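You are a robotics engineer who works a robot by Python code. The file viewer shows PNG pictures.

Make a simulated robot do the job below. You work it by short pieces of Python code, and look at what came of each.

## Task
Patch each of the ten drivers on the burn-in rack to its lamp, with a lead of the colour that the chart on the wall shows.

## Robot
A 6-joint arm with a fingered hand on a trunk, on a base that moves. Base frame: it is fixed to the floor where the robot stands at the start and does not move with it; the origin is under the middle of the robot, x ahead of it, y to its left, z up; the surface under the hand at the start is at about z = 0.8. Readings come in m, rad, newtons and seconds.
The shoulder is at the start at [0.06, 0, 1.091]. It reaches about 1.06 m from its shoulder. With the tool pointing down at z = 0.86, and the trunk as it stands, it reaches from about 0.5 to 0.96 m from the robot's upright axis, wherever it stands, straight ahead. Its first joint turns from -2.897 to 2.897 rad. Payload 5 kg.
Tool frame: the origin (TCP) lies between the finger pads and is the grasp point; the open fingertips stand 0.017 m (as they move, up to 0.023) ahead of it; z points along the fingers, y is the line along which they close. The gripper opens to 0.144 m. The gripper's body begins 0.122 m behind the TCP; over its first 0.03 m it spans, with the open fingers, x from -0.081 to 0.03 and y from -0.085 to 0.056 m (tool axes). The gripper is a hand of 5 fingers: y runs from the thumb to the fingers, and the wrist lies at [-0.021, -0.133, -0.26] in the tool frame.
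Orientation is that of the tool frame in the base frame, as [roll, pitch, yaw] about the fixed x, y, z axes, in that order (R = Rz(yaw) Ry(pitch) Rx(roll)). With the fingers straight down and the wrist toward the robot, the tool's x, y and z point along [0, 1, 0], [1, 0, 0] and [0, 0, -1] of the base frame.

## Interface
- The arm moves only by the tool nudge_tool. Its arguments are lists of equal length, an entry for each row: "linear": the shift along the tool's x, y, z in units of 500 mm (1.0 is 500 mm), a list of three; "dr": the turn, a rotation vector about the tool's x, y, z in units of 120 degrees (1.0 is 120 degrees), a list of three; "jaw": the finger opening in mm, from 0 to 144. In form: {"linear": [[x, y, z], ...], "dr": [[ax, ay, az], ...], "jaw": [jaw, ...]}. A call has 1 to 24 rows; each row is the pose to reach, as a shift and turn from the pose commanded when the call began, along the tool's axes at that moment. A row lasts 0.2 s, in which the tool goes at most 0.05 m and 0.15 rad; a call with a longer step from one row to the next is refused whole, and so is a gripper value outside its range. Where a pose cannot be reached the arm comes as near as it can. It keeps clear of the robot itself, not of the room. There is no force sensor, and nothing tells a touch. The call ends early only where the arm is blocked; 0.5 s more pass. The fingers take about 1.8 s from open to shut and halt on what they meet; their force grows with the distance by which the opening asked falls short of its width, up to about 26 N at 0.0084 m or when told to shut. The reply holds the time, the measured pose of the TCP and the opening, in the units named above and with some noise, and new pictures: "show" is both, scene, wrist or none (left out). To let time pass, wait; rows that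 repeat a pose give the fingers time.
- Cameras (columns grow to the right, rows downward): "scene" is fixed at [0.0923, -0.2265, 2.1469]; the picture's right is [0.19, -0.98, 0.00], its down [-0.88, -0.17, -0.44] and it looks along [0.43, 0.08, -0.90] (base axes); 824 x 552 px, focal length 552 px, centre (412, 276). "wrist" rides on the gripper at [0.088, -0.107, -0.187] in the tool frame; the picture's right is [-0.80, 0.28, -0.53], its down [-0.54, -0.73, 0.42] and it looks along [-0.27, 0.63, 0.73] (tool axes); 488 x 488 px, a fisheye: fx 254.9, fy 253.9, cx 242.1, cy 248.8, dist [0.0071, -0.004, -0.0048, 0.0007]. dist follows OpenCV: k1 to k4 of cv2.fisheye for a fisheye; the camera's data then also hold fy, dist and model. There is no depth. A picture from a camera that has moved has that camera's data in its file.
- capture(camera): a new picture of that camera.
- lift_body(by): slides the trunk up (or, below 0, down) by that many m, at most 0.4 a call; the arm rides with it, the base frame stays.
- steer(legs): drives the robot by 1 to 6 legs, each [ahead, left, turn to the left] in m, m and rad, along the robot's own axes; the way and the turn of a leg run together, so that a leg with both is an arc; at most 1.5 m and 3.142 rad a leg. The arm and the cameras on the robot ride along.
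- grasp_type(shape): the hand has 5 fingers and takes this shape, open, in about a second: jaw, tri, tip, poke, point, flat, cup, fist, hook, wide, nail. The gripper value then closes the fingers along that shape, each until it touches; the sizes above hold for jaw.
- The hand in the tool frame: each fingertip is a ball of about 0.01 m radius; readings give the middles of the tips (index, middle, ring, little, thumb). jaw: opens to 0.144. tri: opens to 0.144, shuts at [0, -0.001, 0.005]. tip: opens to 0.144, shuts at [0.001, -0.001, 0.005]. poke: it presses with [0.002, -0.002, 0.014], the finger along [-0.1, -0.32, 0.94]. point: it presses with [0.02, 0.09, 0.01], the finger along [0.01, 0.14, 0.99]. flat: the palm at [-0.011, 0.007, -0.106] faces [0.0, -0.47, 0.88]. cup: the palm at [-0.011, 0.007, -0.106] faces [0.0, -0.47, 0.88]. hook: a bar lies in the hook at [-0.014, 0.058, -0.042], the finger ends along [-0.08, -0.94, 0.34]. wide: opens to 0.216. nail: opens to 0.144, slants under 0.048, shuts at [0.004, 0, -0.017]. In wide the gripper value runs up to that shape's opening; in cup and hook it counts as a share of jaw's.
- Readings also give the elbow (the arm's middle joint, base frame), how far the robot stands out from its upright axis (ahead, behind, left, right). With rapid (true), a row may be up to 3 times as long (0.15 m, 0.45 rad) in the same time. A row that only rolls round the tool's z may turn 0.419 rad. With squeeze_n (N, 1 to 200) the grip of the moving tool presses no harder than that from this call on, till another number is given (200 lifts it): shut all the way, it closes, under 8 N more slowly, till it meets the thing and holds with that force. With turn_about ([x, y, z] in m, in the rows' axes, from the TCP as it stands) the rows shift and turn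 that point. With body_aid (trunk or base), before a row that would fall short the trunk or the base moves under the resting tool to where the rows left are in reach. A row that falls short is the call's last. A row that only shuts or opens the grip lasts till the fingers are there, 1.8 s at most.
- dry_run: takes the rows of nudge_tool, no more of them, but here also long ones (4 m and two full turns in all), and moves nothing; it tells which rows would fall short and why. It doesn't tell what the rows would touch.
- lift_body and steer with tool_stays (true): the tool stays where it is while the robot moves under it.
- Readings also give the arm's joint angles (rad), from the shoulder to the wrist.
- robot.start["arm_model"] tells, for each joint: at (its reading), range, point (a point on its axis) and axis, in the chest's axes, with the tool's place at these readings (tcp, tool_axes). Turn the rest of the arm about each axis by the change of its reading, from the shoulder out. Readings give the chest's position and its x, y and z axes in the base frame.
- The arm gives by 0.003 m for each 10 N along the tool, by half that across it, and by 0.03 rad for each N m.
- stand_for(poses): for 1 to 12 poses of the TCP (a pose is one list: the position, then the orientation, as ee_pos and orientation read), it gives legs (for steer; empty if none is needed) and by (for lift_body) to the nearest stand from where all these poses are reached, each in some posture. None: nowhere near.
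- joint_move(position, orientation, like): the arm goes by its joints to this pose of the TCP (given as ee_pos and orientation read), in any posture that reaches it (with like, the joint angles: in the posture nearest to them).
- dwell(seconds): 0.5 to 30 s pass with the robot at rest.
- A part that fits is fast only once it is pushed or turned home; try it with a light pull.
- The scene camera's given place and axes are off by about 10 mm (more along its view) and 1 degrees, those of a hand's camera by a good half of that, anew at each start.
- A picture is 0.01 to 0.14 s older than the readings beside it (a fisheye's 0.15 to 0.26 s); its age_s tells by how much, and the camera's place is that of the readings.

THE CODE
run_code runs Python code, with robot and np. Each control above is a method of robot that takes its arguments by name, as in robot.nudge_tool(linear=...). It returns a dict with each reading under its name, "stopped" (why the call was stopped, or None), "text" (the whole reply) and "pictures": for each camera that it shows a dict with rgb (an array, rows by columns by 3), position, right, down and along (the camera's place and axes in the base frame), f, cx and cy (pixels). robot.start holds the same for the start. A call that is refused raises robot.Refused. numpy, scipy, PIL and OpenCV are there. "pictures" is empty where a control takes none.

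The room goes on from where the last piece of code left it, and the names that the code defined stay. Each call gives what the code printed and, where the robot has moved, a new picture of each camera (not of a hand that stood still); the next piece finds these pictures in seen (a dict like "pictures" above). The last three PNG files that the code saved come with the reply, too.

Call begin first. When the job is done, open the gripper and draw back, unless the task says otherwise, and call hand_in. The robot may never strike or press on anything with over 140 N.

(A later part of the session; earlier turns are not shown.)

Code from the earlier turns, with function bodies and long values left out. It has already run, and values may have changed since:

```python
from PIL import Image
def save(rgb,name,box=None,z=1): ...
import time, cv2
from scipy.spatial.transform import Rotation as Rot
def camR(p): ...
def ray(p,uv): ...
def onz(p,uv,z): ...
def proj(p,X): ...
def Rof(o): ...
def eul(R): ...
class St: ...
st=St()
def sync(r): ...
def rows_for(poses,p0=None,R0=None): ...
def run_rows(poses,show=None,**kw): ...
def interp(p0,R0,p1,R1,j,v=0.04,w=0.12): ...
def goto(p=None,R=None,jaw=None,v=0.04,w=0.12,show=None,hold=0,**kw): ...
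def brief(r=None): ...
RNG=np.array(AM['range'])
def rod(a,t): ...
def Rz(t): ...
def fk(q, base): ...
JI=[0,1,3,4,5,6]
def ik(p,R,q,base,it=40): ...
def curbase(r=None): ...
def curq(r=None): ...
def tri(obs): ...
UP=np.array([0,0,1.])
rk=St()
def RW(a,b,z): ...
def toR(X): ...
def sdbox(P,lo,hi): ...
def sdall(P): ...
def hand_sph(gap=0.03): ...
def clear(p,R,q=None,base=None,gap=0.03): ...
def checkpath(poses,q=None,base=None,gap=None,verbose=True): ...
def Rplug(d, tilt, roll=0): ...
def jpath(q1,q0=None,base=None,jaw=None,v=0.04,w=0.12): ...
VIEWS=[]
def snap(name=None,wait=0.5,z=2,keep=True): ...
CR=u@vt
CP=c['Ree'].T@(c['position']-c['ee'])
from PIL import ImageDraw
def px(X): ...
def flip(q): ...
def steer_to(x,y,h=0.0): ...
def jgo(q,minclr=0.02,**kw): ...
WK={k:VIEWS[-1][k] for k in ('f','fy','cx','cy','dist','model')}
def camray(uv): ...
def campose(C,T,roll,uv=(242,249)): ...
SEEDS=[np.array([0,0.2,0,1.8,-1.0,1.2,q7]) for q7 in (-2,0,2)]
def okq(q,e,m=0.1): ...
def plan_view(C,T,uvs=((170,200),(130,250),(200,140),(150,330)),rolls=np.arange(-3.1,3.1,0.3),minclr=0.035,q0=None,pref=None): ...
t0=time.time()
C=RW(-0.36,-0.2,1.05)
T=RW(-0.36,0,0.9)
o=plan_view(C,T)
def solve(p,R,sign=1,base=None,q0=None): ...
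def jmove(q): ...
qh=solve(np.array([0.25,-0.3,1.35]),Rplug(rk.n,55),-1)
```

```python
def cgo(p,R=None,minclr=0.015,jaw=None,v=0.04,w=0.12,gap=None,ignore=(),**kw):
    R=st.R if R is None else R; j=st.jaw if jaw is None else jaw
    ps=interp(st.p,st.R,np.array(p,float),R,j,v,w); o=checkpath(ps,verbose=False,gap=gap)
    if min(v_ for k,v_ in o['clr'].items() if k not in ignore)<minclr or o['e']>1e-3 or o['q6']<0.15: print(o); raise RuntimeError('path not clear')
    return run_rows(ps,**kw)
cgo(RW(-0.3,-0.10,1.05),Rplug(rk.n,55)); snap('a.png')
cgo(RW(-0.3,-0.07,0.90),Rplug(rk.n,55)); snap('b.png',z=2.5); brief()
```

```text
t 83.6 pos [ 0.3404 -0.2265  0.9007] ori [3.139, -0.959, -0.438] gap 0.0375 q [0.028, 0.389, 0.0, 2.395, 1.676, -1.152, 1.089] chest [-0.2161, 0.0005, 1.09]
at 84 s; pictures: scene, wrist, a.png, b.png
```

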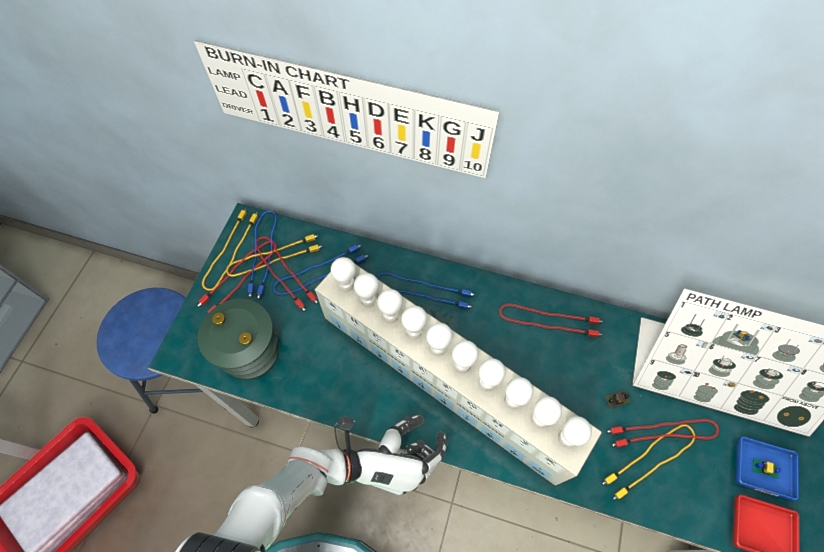

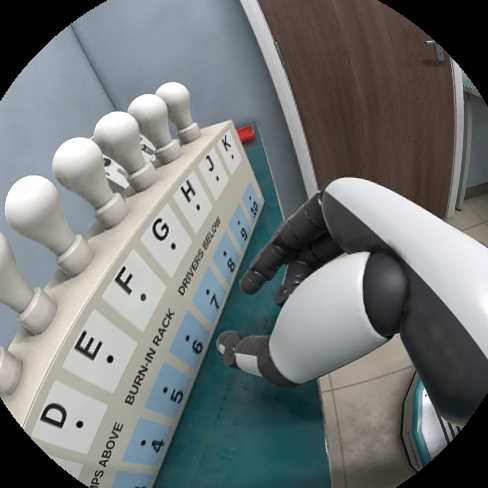

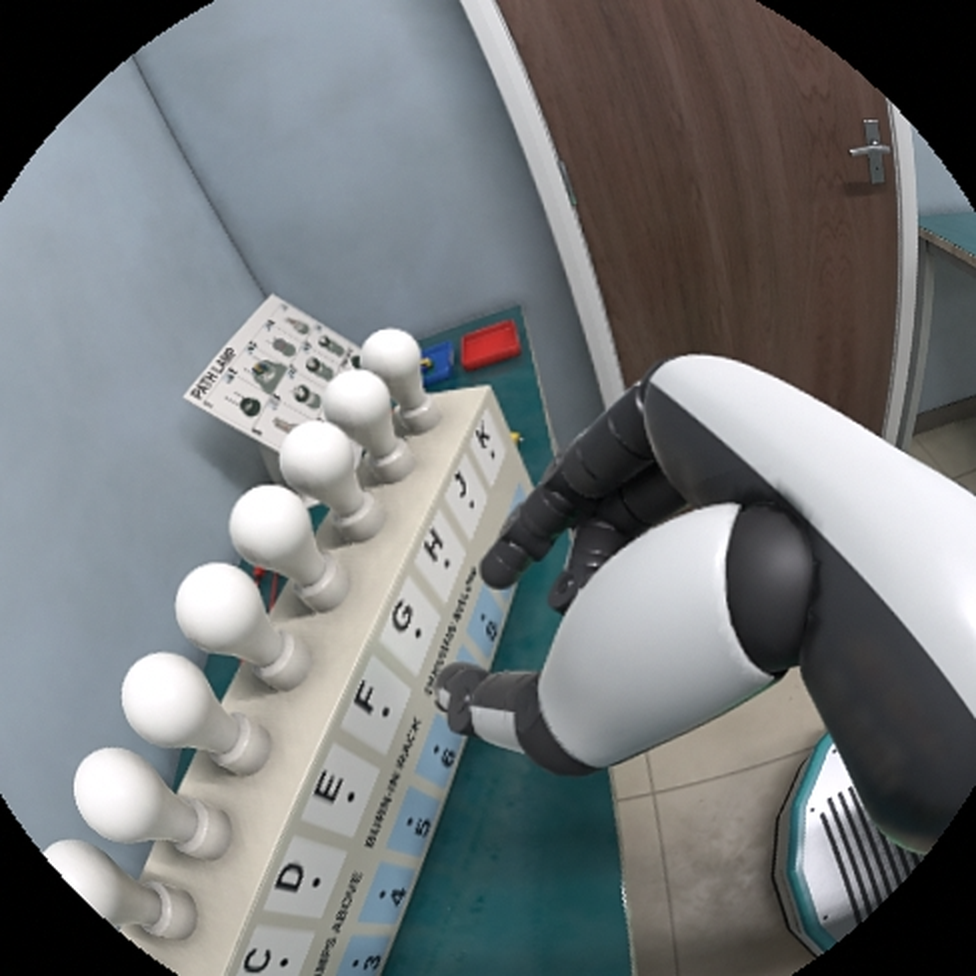

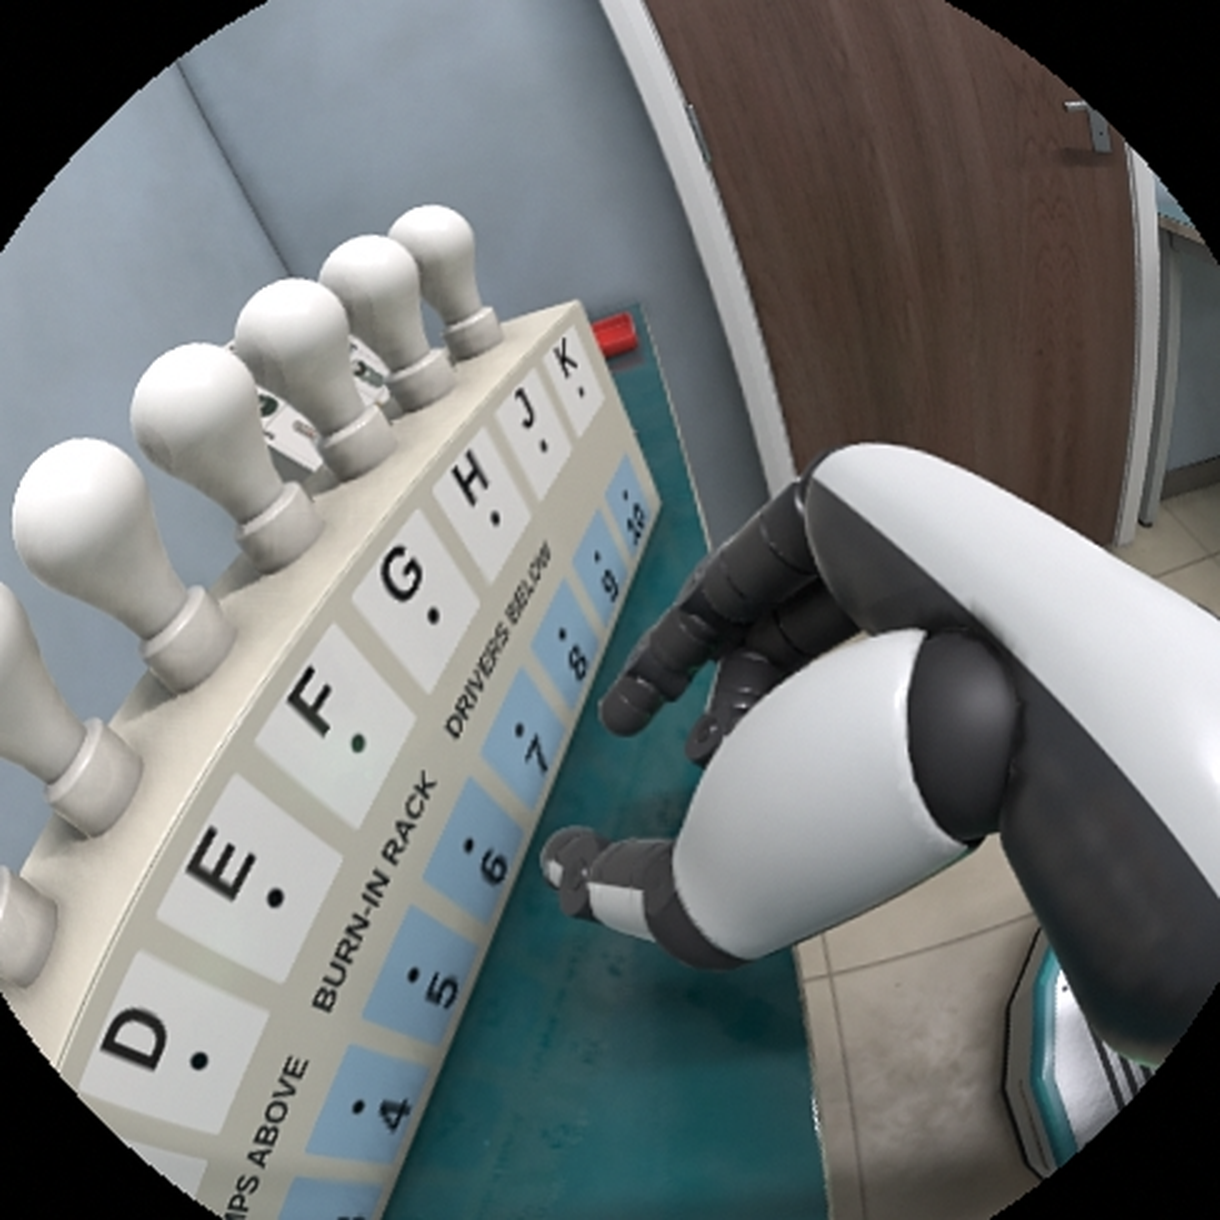

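```python
Va,Vb=VIEWS[-2],VIEWS[-1]
obs={'D':((316,882),(199,1061)),'E':((351,797),(275,898)),'F':((386,711),(358,743)),'G':((418,634),(433,614)),'H':((447,565),(495,518)),'J':((472,504),(543,445)),'K':((493,454),(581,391)),'4':((381,893),(357,1107)),'5':((409,821),(413,974)),'8':((483,619),(562,634))}
for k,(a,b) in obs.items():
    X,e=tri([(Va,np.array(a)/2-0.25),(Vb,np.array(b)/2.5-0.3)]); print(k,X,toR(X),e)
CAL=[Va,Vb]
rng=np.random.default_rng(0)
def Rgen(yaw,tilt,roll): return Rplug(Rz(np.radians(yaw))@rk.n,tilt,roll)
lst=[(-0.3,-0.06,0.93,30,40,0),(-0.3,-0.07,0.88,45,55,-15),(-0.3,-0.07,0.90,0,40,25),(-0.2,-0.06,0.87,0,40,0),(-0.1,-0.06,0.93,0,40,0),(-0.05,-0.06,0.88,20,45,0),(-0.1,-0.07,0.92,50,55,0),
     (-0.4,-0.06,0.87,0,40,0),(-0.5,-0.06,0.94,0,40,0),(-0.5,-0.06,0.93,40,50,0),(-0.58,-0.06,0.95,50,55,10),(-0.58,-0.06,0.96,0,40,20),(-0.45,-0.08,0.92,70,45,20),(-0.4,-0.09,0.93,-20,60,20)]
for a,b,z,yw,tl,rl in lst:
    p=RW(a,b,z); R=Rgen(yw,tl,rl); q=solve(p,R,-1)
    print((a,b,z,yw,tl,rl),None if q is None else np.round(q,2),min(clear(p,R,q,curbase()).items(),key=lambda t:t[1]))
```

```text
D [ 0.485  -0.1185  0.9348] [-0.4583  0.0165  0.9348] [array([-0. ,  0.5]), array([ 0.1, -0.7])]
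E [ 0.4565 -0.1789  0.9344] [-0.3915  0.0162  0.9344] [array([-0.2,  0.3]), array([ 0.3, -0.5])]
F [ 0.4286 -0.2414  0.9326] [-0.3231  0.0175  0.9326] [array([-0.4,  0.3]), array([ 0.6, -0.5])]
G [ 0.3979 -0.2991  0.9356] [-0.2578  0.0142  0.9356] [array([-0.,  0.]), array([ 0., -0.])]
H [ 0.3691 -0.3595  0.9351] [-0.1909  0.0137  0.9351] [array([-0., -0.]), array([0., 0.])]
J [ 0.3402 -0.4232  0.9343] [-0.121   0.0145  0.9343] [array([-0.2,  0. ]), array([ 0.3, -0. ])]
K [ 0.3107 -0.485   0.934 ] [-0.0525  0.014   0.934 ] [array([-0.2, -0. ]), array([0.2, 0. ])]
4 [ 0.486  -0.1191  0.8489] [-0.4582  0.0176  0.8489] [array([0. , 0.7]), array([-0. , -1.1])]
5 [ 0.4587 -0.1809  0.8452] [-0.3907  0.0191  0.8452] [array([-0.1,  0.3]), array([ 0.3, -0.5])]
8 [ 0.3685 -0.3582  0.8509] [-0.1918  0.0126  0.8509] [array([ 0.1, -0.1]), array([-0.1,  0.1])]
(-0.3, -0.06, 0.93, 30, 40, 0) [ 0.35  0.1   0.    2.47  1.02 -0.51  0.51] ('rack', 0.044)
(-0.3, -0.07, 0.88, 45, 55, -15) None ('rack', 0.053)
(-0.3, -0.07, 0.9, 0, 40, 25) [ 0.3   0.15  0.    2.36  1.94 -0.43  0.24] ('rack', 0.07)
(-0.2, -0.06, 0.87, 0, 40, 0) [ 0.33  0.36  0.    2.34  1.59 -0.85  0.6 ] ('rack', 0.06)
(-0.1, -0.06, 0.93, 0, 40, 0) [ 0.6   0.2   0.    2.33  1.46 -0.65  0.34] ('rack', 0.06)
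(-0.05, -0.06, 0.88, 20, 45, 0) [ 0.96  0.37  0.    2.34  0.07 -0.63  1.24] ('rack', 0.052)
(-0.1, -0.07, 0.92, 50, 55, 0) [ 1.19  0.43  0.    2.23 -0.92 -0.98  1.94] ('rack', 0.046)
(-0.4, -0.06, 0.87, 0, 40, 0) [-0.13  0.48  0.    2.12  2.15 -1.12  0.57] ('rack', 0.06)
(-0.5, -0.06, 0.94, 0, 40, 0) [-0.3   0.45  0.    1.92  2.46 -1.34  0.45] ('rack', 0.06)
(-0.5, -0.06, 0.93, 40, 50, 0) [-0.07  0.24  0.    2.41  1.09 -0.77  0.86] ('rack', 0.041)
(-0.58, -0.06, 0.95, 50, 55, 10) [-0.07  0.23  0.    2.34  0.73 -0.53  1.08] ('rack', 0.034)
(-0.58, -0.06, 0.96, 0, 40, 20) [-0.31  0.37  0.    1.88  2.58 -1.1   0.37] ('rack', 0.06)
(-0.45, -0.08, 0.92, 70, 45, 20) [ 0.46  0.24  0.    2.25 -1.51 -0.49  2.63] ('rack', 0.022)
(-0.4, -0.09, 0.93, -20, 60, 20) [-0.24  0.39  0.    2.17  2.3  -1.26  1.23] ('rack', 0.085)
at 84 s; pictures: none, as the robot has not moved
```

```python
def snap2(name=None,z=2,n=2,keep=True):
    # averaged pose readings and averaged pictures at rest
    P=[];RR=[];I=[];T=[]
    for i in range(n):
        r=robot.dwell(seconds=0.5); st.last=r; P.append(r['ee_pos']); RR.append(r['orientation']); T.append(r['fingertips'])
        c=robot.capture(camera='wrist')['pictures']['wrist']; I.append(c['rgb'].astype(float))
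    c=dict(c); c['rgb']=np.clip(np.mean(I,0)+0.5,0,255).astype(np.uint8); c['ee']=np.mean(P,0); c['Ree']=Rot.from_euler('xyz',RR).mean().as_matrix(); c['sd']=np.std(P,0)
    c['q']=curq(r); c['base']=curbase(r); c['cmd']=(st.p.copy(),st.R.copy()); c['tips']=np.mean(T,0); c['gap']=r['finger_gap']
    setcam(c)
    if keep: VIEWS.append(c)
    if name: save(c['rgb'],name,None,z)
    return c
def setcam(c):
    Rc=c['Ree']@CR; c['position']=c['ee']+c['Ree']@CP; c['right'],c['down'],c['along']=Rc.T; c.update(WK); return c
for i in (2,3,4,5,6,0,7,8,11,13,9,10):
    a,b,z,yw,tl,rl=lst[i]; p=RW(a,b,z); R=Rgen(yw,tl,rl); q=solve(p,R,-1)
    try:
        jgo(q,minclr=0.02)
    except RuntimeError as e:
        print(i,e); continue
    c=snap2(); CAL.append(c); print(i,c['ee']-st.p,Rot.from_matrix(c['Ree']@st.R.T).as_rotvec(),c['sd'])
def mosaic(L,name,cols=4,z=0.8):
    ims=[np.array(Image.fromarray(x).resize((int(x.shape[1]*z),int(x.shape[0]*z)),Image.LANCZOS)) for x in L]
    while len(ims)%cols: ims.append(ims[0]*0)
    Image.fromarray(np.vstack([np.hstack(ims[i:i+cols]) for i in range(0,len(ims),cols)])).save(name)
mosaic([c['rgb'] for c in CAL[2:]],'a.png')
```

```text
2 [ 0.0003 -0.001  -0.0004] [-0.0021  0.0005 -0.0038] [0. 0. 0.]
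3 [ 0.0013 -0.0009 -0.0006] [-0.0023  0.0034 -0.0002] [0. 0. 0.]
4 [-0.0001  0.     -0.0008] [0.0023 0.0002 0.0004] [0.     0.0001 0.    ]
5 [0.0007 0.0008 0.001 ] [ 0.0007  0.0033 -0.0019] [0.0001 0.     0.    ]
6 [0.0007 0.0006 0.0012] [ 0.0047 -0.0012  0.0025] [0. 0. 0.]
{'e': np.float64(9.465913395259254e-06), 'dq': np.float64(0.14911600657454094), 'lim': np.float64(0.09836050147303643), 'q6': np.float64(0.5146651366340508), 'clr': {'table': 0.12, 'rack': -0.013, 'lamps': 0.007, 'plamp': 0.347, 'wall': 0.429, 'sheet': 0.288}, 'q': array([ 0.3447,  0.1026,  0.    ,  2.4673,  1.0163, -0.5147,  0.5206])}
0 path not clear
{'e': np.float64(3.3461149625382186e-06), 'dq': np.float64(0.14709416400244646), 'lim': np.float64(0.34638704701709244), 'q6': np.float64(0.9875649624326032), 'clr': {'table': 0.072, 'rack': -0.036, 'lamps': -0.047, 'plamp': 0.136, 'wall': 0.333, 'sheet': 0.248}, 'q': array([-0.1373,  0.4786,  0.    ,  2.1244,  2.1539, -1.1183,  0.5783])}
7 path not clear
{'e': np.float64(5.1498098984497494e-06), 'dq': np.float64(0.14554485323485167), 'lim': np.float64(0.3546699678640035), 'q6': np.float64(0.9965870455036492), 'clr': {'table': 0.121, 'rack': -0.016, 'lamps': -0.05, 'plamp': 0.112, 'wall': 0.283, 'sheet': 0.236}, 'q': array([-0.3049,  0.4515,  0.    ,  1.9204,  2.4636, -1.3436,  0.454 ])}
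8 path not clear
{'e': np.float64(4.948542777485526e-06), 'dq': np.float64(0.14795117220548037), 'lim': np.float64(0.2831912283118414), 'q6': np.float64(0.9859943839425126), 'clr': {'table': 0.122, 'rack': -0.013, 'lamps': -0.048, 'plamp': 0.108, 'wall': 0.277, 'sheet': 0.224}, 'q': array([-0.3172,  0.3721,  0.    ,  1.8775,  2.5791, -1.0992,  0.374 ])}
11 path not clear
{'e': np.float64(3.3081546039714046e-06), 'dq': np.float64(0.1469159139601779), 'lim': np.float64(0.34395009761109296), 'q6': np.float64(0.9936342985738611), 'clr': {'table': 0.095, 'rack': -0.014, 'lamps': -0.048, 'plamp': 0.137, 'wall': 0.332, 'sheet': 0.255}, 'q': array([-0.2436,  0.3933,  0.    ,  2.173 ,  2.3014, -1.2582,  1.2381])}
13 path not clear
{'e': np.float64(4.578537291628081e-06), 'dq': np.float64(0.1440022363458302), 'lim': np.float64(0.15671288919280668), 'q6': np.float64(0.7729432639734419), 'clr': {'table': 0.114, 'rack': -0.024, 'lamps': -0.029, 'plamp': 0.173, 'wall': 0.341, 'sheet': 0.3}, 'q': array([-0.0756,  0.2458,  0.    ,  2.4089,  1.0903, -0.7729,  0.8661])}
9 path not clear
{'e': np.float64(3.942039819799842e-06), 'dq': np.float64(0.12859242655873038), 'lim': np.float64(0.22886964355709472), 'q6': np.float64(0.5318095431135125), 'clr': {'table': 0.112, 'rack': -0.028, 'lamps': -0.034, 'plamp': 0.115, 'wall': 0.319, 'sheet': 0.301}, 'q': array([-0.0757,  0.2331,  0.    ,  2.3368,  0.7362, -0.5318,  1.0844])}
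10 path not clear
at 97 s; pictures: scene, wrist, a.png
```

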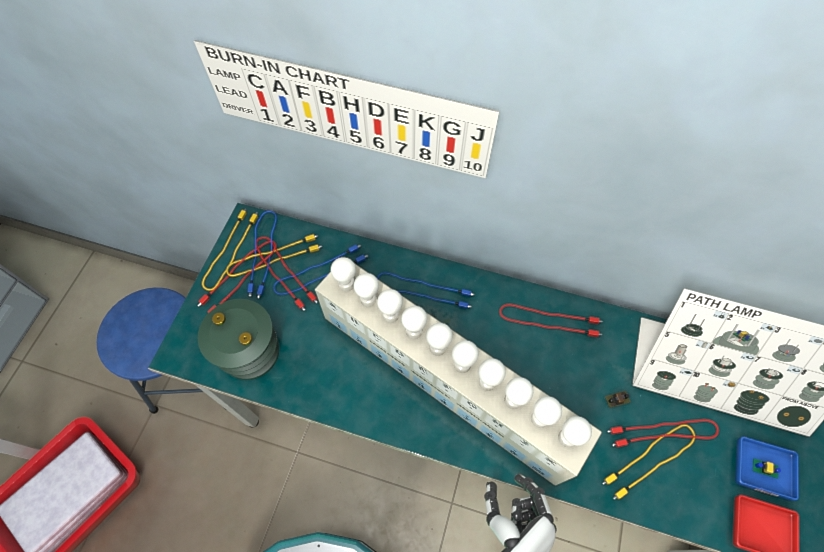

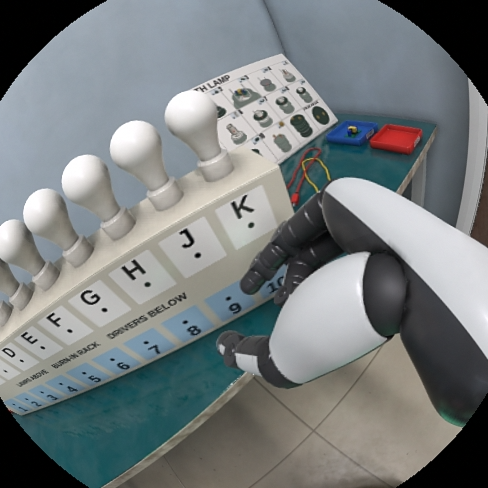

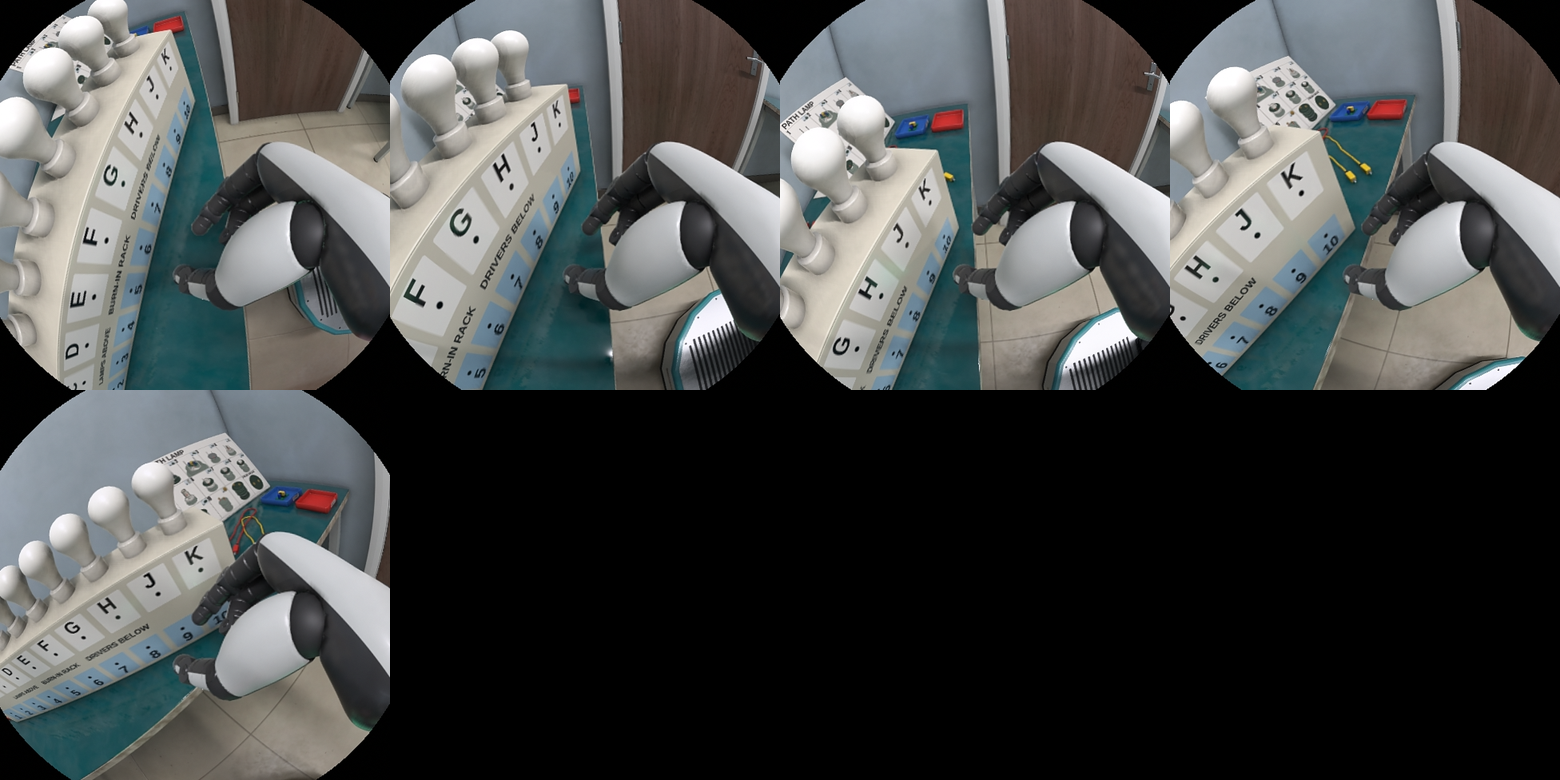

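```python
for i in (5,4,3,0,7,8,11,13,9,10):
    a,b,z,yw,tl,rl=lst[i]; p=RW(a,b,z); R=Rgen(yw,tl,rl); q=solve(p,R,-1)
    try:
        jgo(q,minclr=0.02)
    except RuntimeError as e:
        print(i,e); continue
    c=snap2(); CAL.append(c); print(i,c['ee']-st.p,Rot.from_matrix(c['Ree']@st.R.T).as_rotvec(),c['sd'])
mosaic([c['rgb'] for c in CAL[7:]],'a.png')
```

```text
5 [ 0.0009 -0.0006  0.0006] [-0.0027 -0.0014  0.0001] [0.     0.0001 0.    ]
4 [ 0.0009 -0.0018  0.0002] [ 0.0017 -0.0029  0.003 ] [0. 0. 0.]
3 [-0.0013  0.0015  0.0007] [ 0.0012 -0.0021 -0.0001] [0.     0.0001 0.    ]
0 [-0.0005 -0.      0.0006] [-0.0023  0.0034  0.0005] [0. 0. 0.]
{'e': np.float64(9.22111839757456e-06), 'dq': np.float64(0.140808667055482), 'lim': np.float64(0.14437841180844613), 'q6': np.float64(0.5902564888563568), 'clr': {'table': 0.072, 'rack': 0.017, 'lamps': 0.045, 'plamp': 0.136, 'wall': 0.393, 'sheet': 0.426}, 'q': array([-0.1357,  0.4813,  0.    ,  2.122 ,  2.1521, -1.1172,  0.578 ])}
7 path not clear
{'e': np.float64(8.119636226465793e-06), 'dq': np.float64(0.14371120998365483), 'lim': np.float64(0.1562164630834273), 'q6': np.float64(0.5977731552725056), 'clr': {'table': 0.142, 'rack': -0.004, 'lamps': 0.019, 'plamp': 0.112, 'wall': 0.352, 'sheet': 0.423}, 'q': array([-0.3033,  0.4539,  0.    ,  1.9186,  2.462 , -1.3421,  0.4534])}
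8 path not clear
{'e': np.float64(5.921572002690374e-06), 'dq': np.float64(0.14370833716841958), 'lim': np.float64(0.15608792917986536), 'q6': np.float64(0.5689237293750887), 'clr': {'table': 0.145, 'rack': -0.002, 'lamps': 0.016, 'plamp': 0.108, 'wall': 0.335, 'sheet': 0.425}, 'q': array([-0.3155,  0.3743,  0.    ,  1.8759,  2.5779, -1.0975,  0.3731])}
11 path not clear
13 [0.0008 0.0012 0.0003] [-0.0028 -0.0027 -0.0037] [0. 0. 0.]
9 [-0.0007  0.0001 -0.0008] [ 0.0022 -0.0018 -0.0024] [0. 0. 0.]
10 [-0.0003 -0.0008 -0.001 ] [ 0.0003  0.0027 -0.0028] [0. 0. 0.]
at 118 s; pictures: scene, wrist, a.png
```

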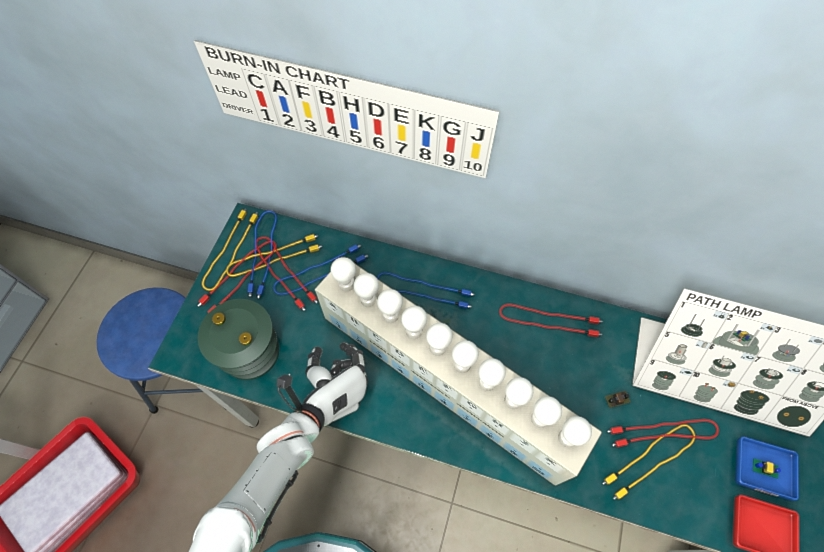

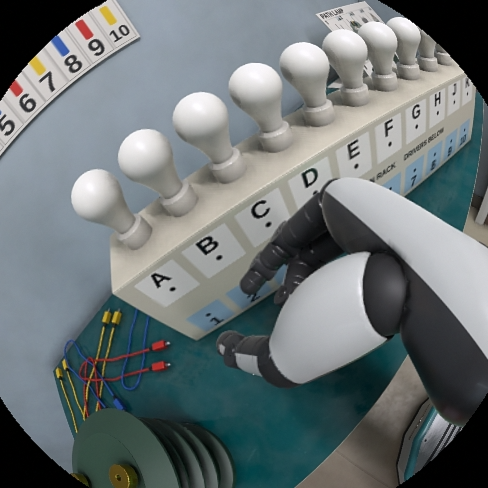

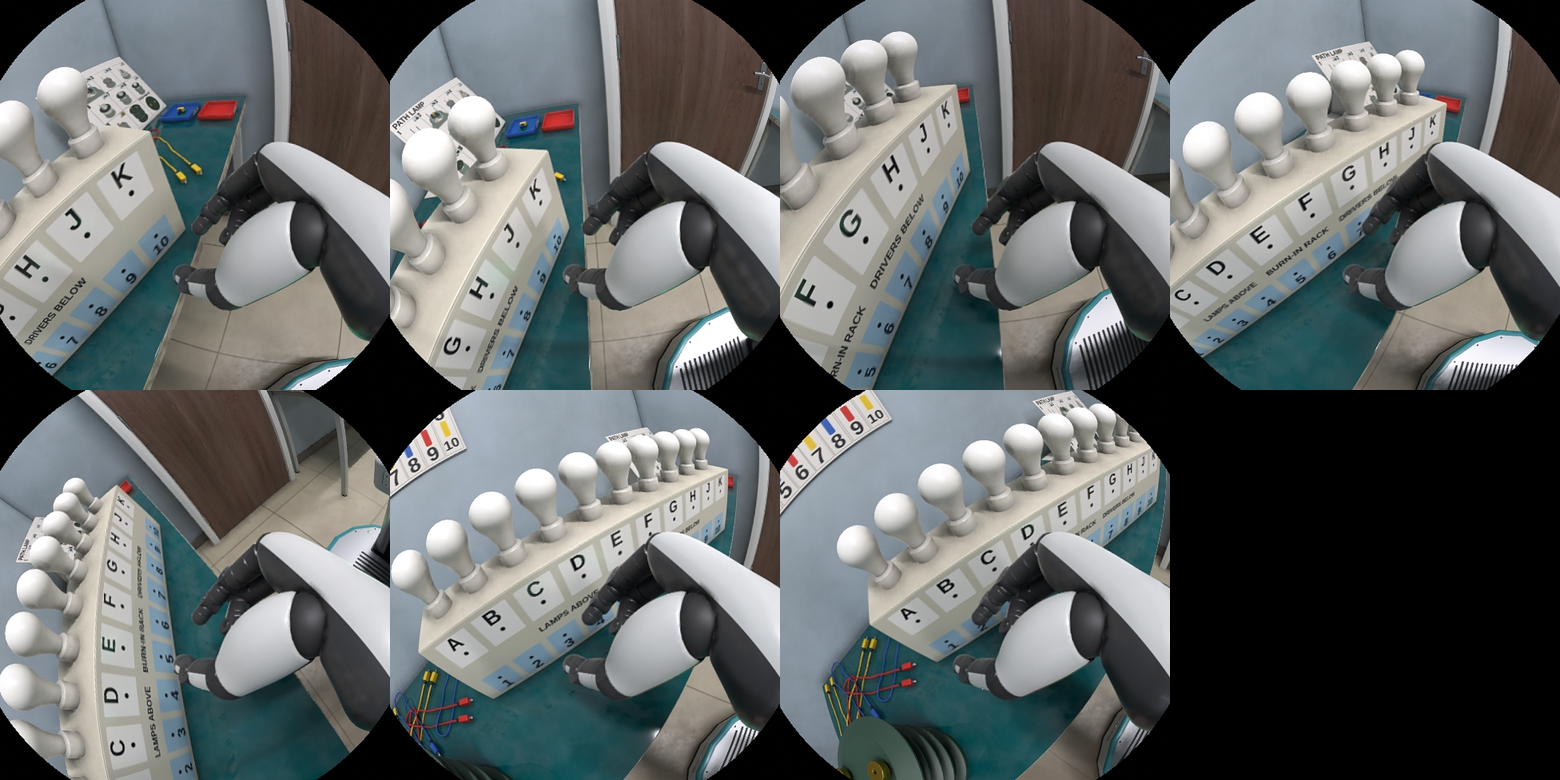

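```python
from scipy import ndimage as ndi
from scipy.optimize import least_squares
for c in (Va,Vb): setcam(c)
NAMES=list('ABCDEFGHJK')+[str(i) for i in range(1,11)]
SOCK={}
for i in range(10):
    a=-0.0545-0.0675*(9-i); SOCK[NAMES[i]]=RW(a,0.015,0.9345); SOCK[NAMES[10+i]]=RW(a,0.015,0.849)
def warp(c,O,e1,e2,r1,r2,res,gray=False):
    A,B=np.meshgrid(np.arange(r1[0],r1[1]+1e-9,res),np.arange(r2[0],r2[1]+1e-9,res))
    X=O+A[...,None]*e1+B[...,None]*e2; uv=proj(c,X.reshape(-1,3)).reshape(A.shape+(2,)).astype(np.float32)
    im=cv2.remap(c['rgb'],uv[...,0],uv[...,1],cv2.INTER_CUBIC)
    return im,A,B,uv
hm=Image.new('L',(488,488),0); D=ImageDraw.Draw(hm)
D.polygon([(234,290),(250,255),(300,205),(325,174),(350,174),(488,250),(488,488),(400,440),(385,350),(295,393),(215,365),(212,335),(235,324),(265,330),(270,300),(248,300)],fill=255)
HM=np.array(hm)>0
def finddot(c,X,rad=0.006):
    uv0=proj(c,X)
    if not(8<uv0[0]<480 and 8<uv0[1]<480) or np.hypot(uv0[0]-242,uv0[1]-249)>270 or HM[int(uv0[1]),int(uv0[0])]: return None
    v=X-c['position']; dist=np.linalg.norm(v); cs=v@rk.n/dist
    if cs<0.25 or dist>0.42: return None
    res=0.0003; im,A,B,uv=warp(c,X,rk.u,-UP,(-0.016,0.016),(-0.016,0.016),res)
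    g=im.astype(float).mean(2); bg=np.percentile(g,75); dk=np.clip(1-g/bg,0,1)
    sc=ndi.gaussian_filter(dk,0.002/res)-ndi.gaussian_filter(dk,0.005/res)
    sc[np.hypot(A,B)>rad]=-1; i,j=np.unravel_index(sc.argmax(),sc.shape); a,b=A[i,j],B[i,j]
    if dk[i,j]<0.35: return None
    for k in range(4):
        m=np.hypot(A-a,B-b)<0.0062; w=np.clip(dk-0.4*dk[i,j],0,None)*m; a,b=(w*A).sum()/w.sum(),(w*B).sum()/w.sum()
    ring=(np.hypot(A-a,B-b)>0.0062)&(np.hypot(A-a,B-b)<0.0075)
    if dk[ring].max()>0.6*dk[i,j]: return None
    area=((dk>0.5*dk[i,j])&m).sum()*res**2
    return proj(c,X+a*rk.u-b*UP),(a,b),2*np.sqrt(area/np.pi)
def detect(views,rad):
    ob=[]
    for vi,c in enumerate(views):
        for k,X in SOCK.items():
            f=finddot(c,X,rad)
            if f: ob.append((vi,k,f[0],f[1],f[2]))
    return ob
OB=detect(CAL,0.007); print(len(OB),np.median([o[4] for o in OB]))
CP0,CR0=CP.copy(),CR.copy(); WK0=dict(WK)
def grid(g):
    u=np.array([np.cos(g[2]),np.sin(g[2]),0]); out={}
    for i in range(10):
        P=np.array([g[0],g[1],0])+u*g[3]*(i-4.5); out[NAMES[i]]=P+UP*g[4]; out[NAMES[10+i]]=P+UP*g[5]
    return out,u
def camof(c,x,intr=None):
    Rc=c['Ree']@CR0@Rot.from_rotvec(x[3:6]).as_matrix(); d=dict(WK0); d['position']=c['ee']+c['Ree']@(CP0+x[:3]); d['right'],d['down'],d['along']=Rc.T
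    if intr is not None: d['f']+=intr[0]; d['fy']+=intr[0]; d['cx']+=intr[1]; d['cy']+=intr[2]
    return d
def resid(x,views,OB):
    G,_=grid(x[6:12]); cams=[camof(c,x,x[12:15] if len(x)>12 else None) for c in views]
    return np.concatenate([proj(cams[vi],G[k])-uv for vi,k,uv,_,_ in OB])
m=(SOCK['E']+SOCK['F'])/2
x0=np.r_[np.zeros(6),m[0],m[1],np.arctan2(rk.u[1],rk.u[0]),0.0675,0.9345,0.849]
f=least_squares(resid,x0,args=(CAL,OB),loss='soft_l1',f_scale=0.4,x_scale='jac'); r_=f.fun.reshape(-1,2); print(f.x,np.median(np.abs(r_)),np.sqrt((r_**2).mean()))
for vi in range(len(CAL)):
    mm=[i for i,o in enumerate(OB) if o[0]==vi]; print(vi,len(mm),r_[mm].mean(0).round(2),r_[mm].std(0).round(2))
f2=least_squares(resid,np.r_[f.x,0,0,0],args=(CAL,OB),loss='soft_l1',f_scale=0.4,x_scale='jac'); print(f2.x,np.median(np.abs(f2.fun)))
```

```text
116 0.006646429675109835
[ 0.0008  0.0087  0.0103  0.0001  0.0012  0.0055  0.4414 -0.2201 -2.0237  0.0658  0.9325  0.8487] 0.30691486145569513 0.5630844095843104
0 4 [ 0.18 -0.09] [0.1  0.08]
1 12 [-0.32  0.57] [0.07 0.14]
2 13 [0.14 0.44] [0.1  0.32]
3 11 [ 0.46 -0.1 ] [0.14 0.21]
4 8 [-0.44 -0.23] [0.09 0.12]
5 8 [ 0.19 -0.43] [0.14 0.15]
6 10 [0.28 0.06] [0.1  0.18]
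7 8 [0.   0.52] [0.07 0.11]
8 8 [0.22 1.74] [0.11 0.42]
9 11 [-0.78 -1.05] [0.07 0.34]
10 12 [-0.08 -0.04] [0.09 0.13]
11 11 [-0.01 -0.69] [0.16 0.2 ]
code20:58: RuntimeWarning: Mean of empty slice.
  mm=[i for i,o in enumerate(OB) if o[0]==vi]; print(vi,len(mm),r_[mm].mean(0).round(2),r_[mm].std(0).round(2))
numpy/_core/_methods.py:136: RuntimeWarning: invalid value encountered in divide
  ret = um.true_divide(
numpy/_core/_methods.py:222: RuntimeWarning: Degrees of freedom <= 0 for slice
  ret = _var(a, axis=axis, dtype=dtype, out=out, ddof=ddof,
numpy/_core/_methods.py:180: RuntimeWarning: invalid value encountered in divide
  arrmean = um.true_divide(arrmean, div, out=arrmean,
numpy/_core/_methods.py:211: RuntimeWarning: invalid value encountered in divide
  ret = um.true_divide(
12 0 [nan nan] [nan nan]
13 0 [nan nan] [nan nan]
[ 0.0012  0.008   0.009  -0.0066 -0.0031  0.0051  0.4416 -0.22   -2.0238  0.0658  0.9326  0.8486  1.3375 -0.7448  1.4366] 0.2795231359035313
at 118 s; pictures: none, as the robot has not moved
```

```python
import warnings; warnings.filterwarnings('ignore')
G,_=grid(f.x[6:12]); SOCK.update(G)
def applycal(x):
    global CP,CR
    CP=CP0+x[:3]; CR=CR0@Rot.from_rotvec(x[3:6]).as_matrix()
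applycal(f.x)
for c in CAL: setcam(c)
OB=detect(CAL,0.004); print(len(OB))
def blend(c,w):
    d=dict(c); d['ee']=c['ee']*(1-w)+c['cmd'][0]*w; d['Ree']=Rot.from_rotvec(w*Rot.from_matrix(c['cmd'][1]@c['Ree'].T).as_rotvec()).as_matrix()@c['Ree']; return d
for w in (0,0.5,0.75,1.0):
    V=[blend(c,w) for c in CAL]
    ff=least_squares(resid,f.x,args=(V,OB),loss='soft_l1',f_scale=0.4,x_scale='jac'); r_=ff.fun.reshape(-1,2); print(w,ff.x,np.median(np.abs(r_)),np.sqrt((r_**2).mean()))
    if w in(0,1):
      for vi in range(len(CAL)):
        mm=[i for i,o in enumerate(OB) if o[0]==vi]; print('   ',vi,len(mm),r_[mm].mean(0).round(2),r_[mm].std(0).round(2),CAL[vi]['base'])
```

```text
139
0 [ 0.0005  0.009   0.0101 -0.0009  0.0007  0.0052  0.4414 -0.22   -2.0243  0.0659  0.9321  0.8483] 0.27951877651263146 0.5219847555414449
    0 5 [ 0.08 -0.09] [0.07 0.12] [-0.2162  0.0005  0.0001  1.091 ]
    1 13 [-0.33  0.59] [0.14 0.16] [-0.2161  0.0005  0.0001  1.09  ]
    2 16 [0.15 0.39] [0.08 0.28] [-0.2163  0.0003  0.0001  1.0901]
    3 11 [ 0.43 -0.06] [0.18 0.15] [-0.2162  0.0002  0.0001  1.0901]
    4 8 [-0.44 -0.32] [0.07 0.06] [-0.2174 -0.0002  0.      1.0911]
    5 7 [ 0.29 -0.4 ] [0.15 0.17] [-0.2176 -0.0005  0.0001  1.0911]
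    6 10 [0.3  0.08] [0.1  0.24] [-0.2159 -0.0006  0.0001  1.0912]
    7 7 [0.07 0.51] [0.04 0.19] [-0.2158 -0.0005  0.0001  1.0912]
    8 8 [0.22 1.65] [0.13 0.4 ] [-0.2167 -0.0004  0.0001  1.0918]
    9 11 [-0.81 -1.02] [0.08 0.33] [-0.2165 -0.0001  0.0001  1.0918]
    10 14 [-0.21  0.01] [0.09 0.22] [-0.2167  0.      0.0001  1.0918]
    11 12 [ 0.01 -0.76] [0.11 0.16] [-0.2165  0.0007  0.      1.0892]
    12 9 [ 0.06 -0.18] [0.15 0.15] [-0.2166  0.0005  0.0001  1.0892]
    13 8 [0.01 0.1 ] [0.14 0.26] [-0.2165  0.0006  0.0001  1.0892]
0.5 [ 0.0004  0.0085  0.0105  0.0001  0.0012  0.0071  0.4421 -0.2199 -2.0258  0.066   0.9316  0.8477] 0.1355473511628844 0.32361675970518083
0.75 [ 0.0003  0.0083  0.0105  0.0004  0.001   0.0082  0.4422 -0.2199 -2.0266  0.066   0.9314  0.8475] 0.20070197114446842 0.345042940629793
1.0 [-0.      0.0081  0.0106  0.001   0.0005  0.0094  0.4425 -0.2198 -2.0276  0.0661  0.9311  0.8472] 0.2636659357278859 0.4468259899830106
    0 5 [ 1.24 -0.8 ] [0.03 0.28] [-0.2162  0.0005  0.0001  1.091 ]
    1 13 [-0.88 -0.07] [0.28 0.35] [-0.2161  0.0005  0.0001  1.09  ]
    2 16 [ 0.15 -0.49] [0.2 0.2] [-0.2163  0.0003  0.0001  1.0901]
    3 11 [-0.21  0.03] [0.23 0.38] [-0.2162  0.0002  0.0001  1.0901]
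    4 8 [0.67 0.17] [0.07 0.08] [-0.2174 -0.0002  0.      1.0911]
    5 7 [ 0.01 -0.27] [0.18 0.15] [-0.2176 -0.0005  0.0001  1.0911]
    6 10 [-0.51 -0.03] [0.21 0.11] [-0.2159 -0.0006  0.0001  1.0912]
    7 7 [ 0.15 -0.3 ] [0.09 0.14] [-0.2158 -0.0005  0.0001  1.0912]
    8 8 [-0.16  0.4 ] [0.11 0.23] [-0.2167 -0.0004  0.0001  1.0918]
    9 11 [0.31 0.01] [0.29 0.32] [-0.2165 -0.0001  0.0001  1.0918]
    10 14 [0.05 0.04] [0.3  0.27] [-0.2167  0.      0.0001  1.0918]
    11 12 [-0.04  0.51] [0.08 0.26] [-0.2165  0.0007  0.      1.0892]
    12 9 [0.05 0.41] [0.1  0.12] [-0.2166  0.0005  0.0001  1.0892]
    13 8 [ 0.11 -0.01] [0.32 0.19] [-0.2165  0.0006  0.0001  1.0892]
at 118 s; pictures: none, as the robot has not moved
```

```python
WB=0.55
def corrected(c,y):
    d=dict(c); d['ee']=c['ee']+y[:3]; Rw=Rot.from_rotvec(y[3:6]).as_matrix(); d['Ree']=Rw@c['Ree']
    piv=c['Ree']@np.array([-0.02,-0.1,-0.2]); d['ee']=d['ee']+piv-Rw@piv   # turn about the wrist
    return d
SP=np.array([0.0004]*3+[0.0012]*3)
def resid2(x,V,OB,ni):
    Y=x[12+ni:].reshape(-1,6); VV=[corrected(c,y) for c,y in zip(V,Y)]
    return np.r_[resid(x[:12+ni],VV,OB)/0.13,(Y/SP).ravel()]
V=[blend(c,WB) for c in CAL]
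for ni in (3,0):
    fb=least_squares(resid2,np.r_[f.x,np.zeros(ni+6*len(V))],args=(V,OB,ni),loss='soft_l1',f_scale=2,x_scale='jac')
    cov=np.linalg.inv(fb.jac.T@fb.jac); print(np.round(fb.x[:12+ni],5),'\n sd',np.round(np.sqrt(np.diag(cov))[:12+ni],5),'rms px',0.13*np.sqrt((fb.fun[:2*len(OB)]**2).mean()),'pose sd',fb.x[12+ni:].reshape(-1,6).std(0))
applycal(fb.x); G,u_=grid(fb.x[6:12]); SOCK.update(G); rk.u=u_; rk.n=np.cross(UP,u_); print(rk.u,rk.n,CP)
rk.O=SOCK['K']+rk.u*0.05; rk.O[2]=0.8; print(toR(SOCK['A']),toR(SOCK['10']))
def setcam(c):
    b=blend(c,WB) if 'raw' not in c else c
    if 'raw' not in c: c['raw']=(c['ee'].copy(),c['Ree'].copy()); c['ee'],c['Ree']=b['ee'],b['Ree']
    Rc=c['Ree']@CR; c['position']=c['ee']+c['Ree']@CP; c['right'],c['down'],c['along']=Rc.T; c.update(WK); return c
for c in VIEWS: setcam(c)
ims=[warp(CAL[i],RW(0,0,0.9),rk.u,-UP,(-0.75,0.05),(-0.12,0.13),0.0005)[0] for i in (12,10,6)]
Image.fromarray(np.vstack(ims)).save('a.png')
```

```text
[ 0.      0.0083  0.01   -0.0011 -0.0005  0.0073  0.4418 -0.2198 -2.0252  0.066   0.9317  0.8478  0.0338 -0.2721  0.5309] 
 sd [0.0006 0.0004 0.0006 0.0019 0.0015 0.0008 0.0004 0.0004 0.0008 0.0001 0.0007 0.0008 0.1919 0.3479 0.4924] rms px 0.06610371398274081 pose sd [0.0004 0.0003 0.0003 0.0008 0.0006 0.0009]
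[ 0.0001  0.0083  0.01    0.0009  0.0006  0.0074  0.4418 -0.2198 -2.0252  0.066   0.9317  0.8478] 
 sd [0.0006 0.0004 0.0006 0.0005 0.0007 0.0008 0.0004 0.0004 0.0008 0.0001 0.0007 0.0008] rms px 0.06541436867361075 pose sd [0.0004 0.0003 0.0003 0.0009 0.0006 0.001 ]
[-0.4389 -0.8985  0.    ] [ 0.8985 -0.4389  0.    ] [ 0.0861 -0.0965 -0.1771]
[-0.6445 -0.      0.9317] [-0.05    0.      0.8478]
at 118 s; pictures: a.png
```

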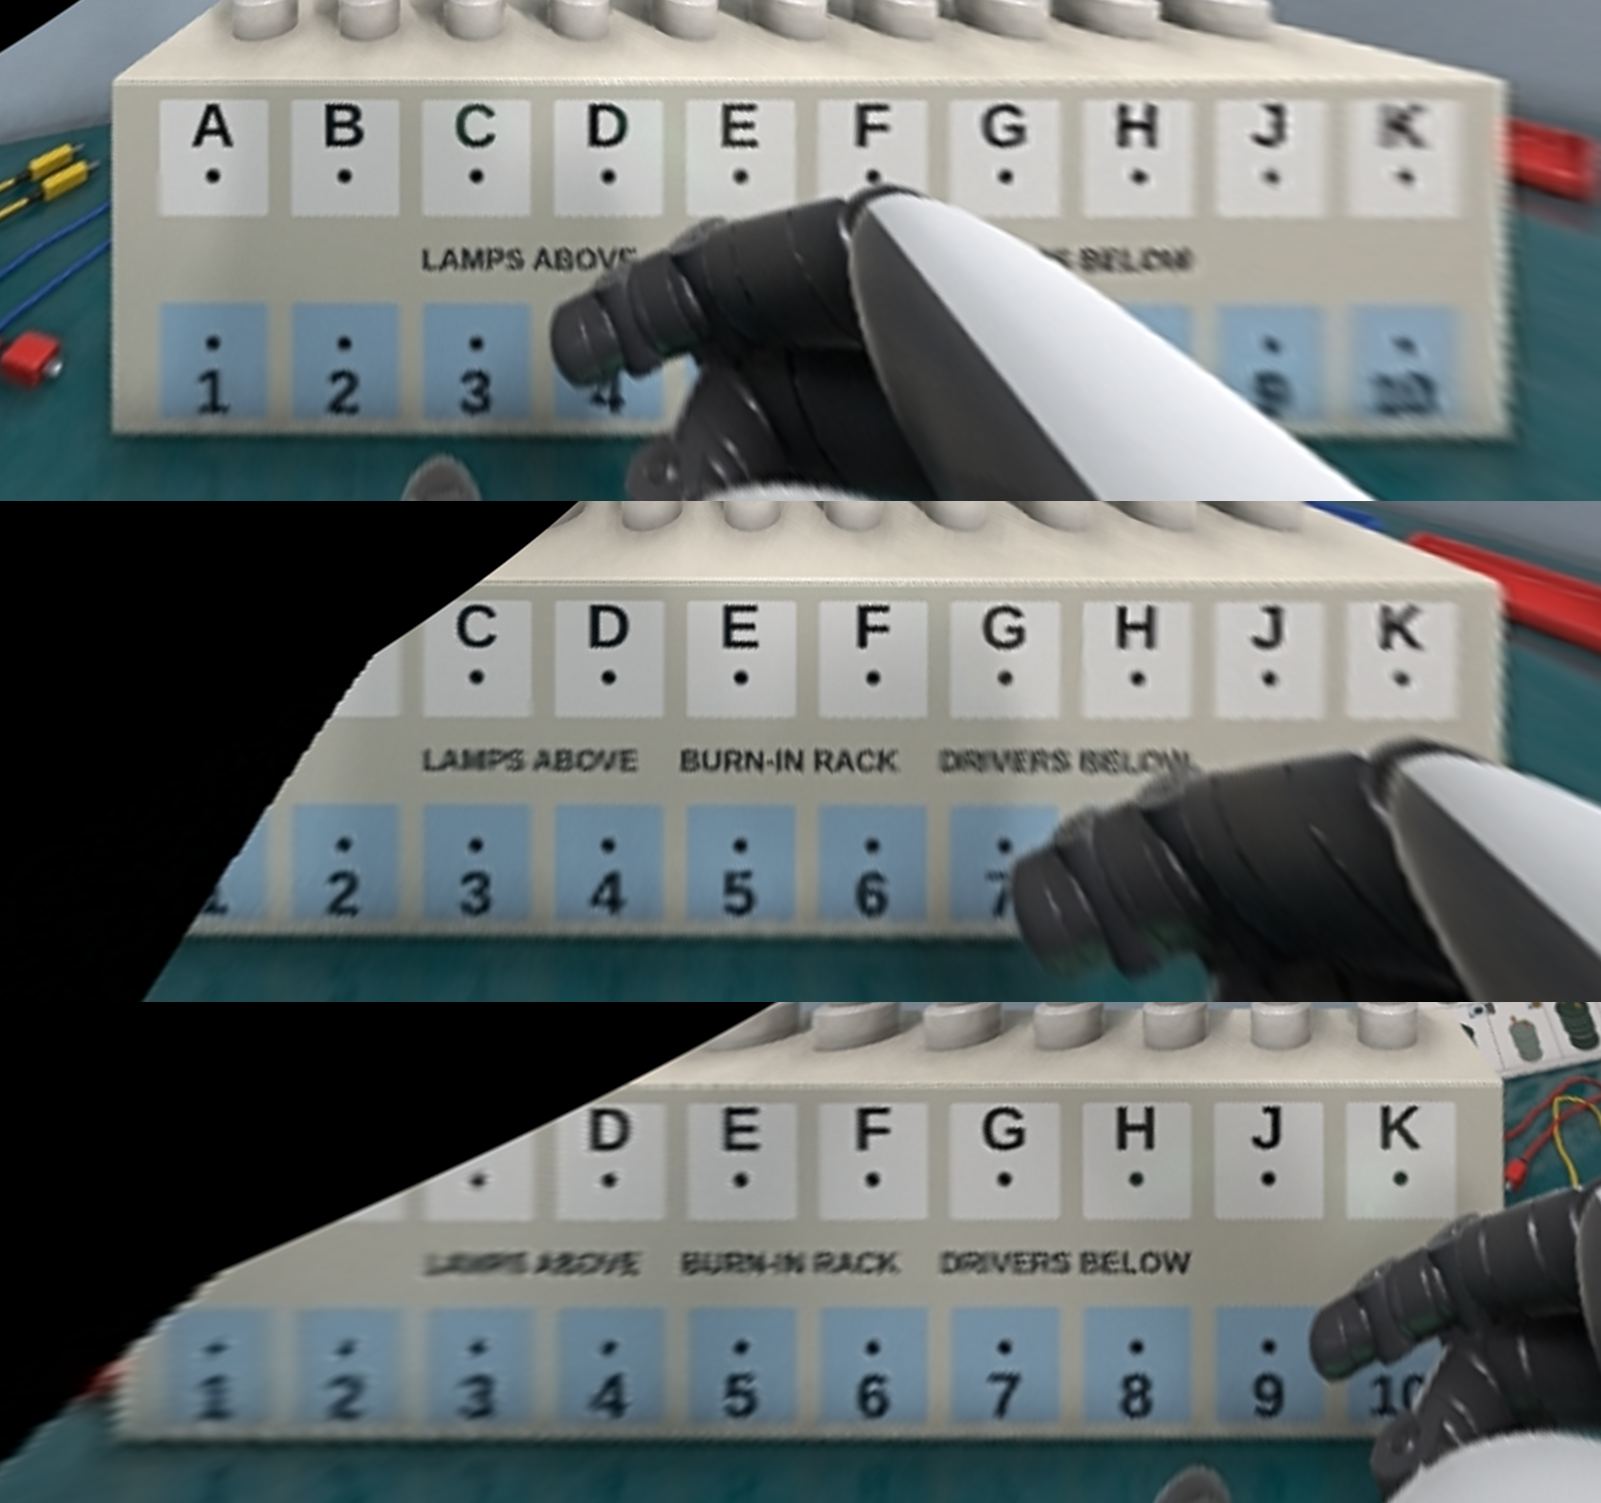

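```python
rk.L=0.695; rk.H=0.18
SC=dict(seen['scene'])
sc_im=[robot.capture(camera='scene')['pictures']['scene']['rgb'].astype(float) for i in range(3)]
SC['rgb']=np.mean(sc_im,0).astype(np.uint8)
save(SC['rgb'],'a.png',(300,240,420,360),8); save(SC['rgb'],'b.png',(500,390,660,510),8)
save(CAL[13]['rgb'],'c.png',(40,230,240,430),6)
```

```text
at 118 s; pictures: a.png, b.png, c.png
```

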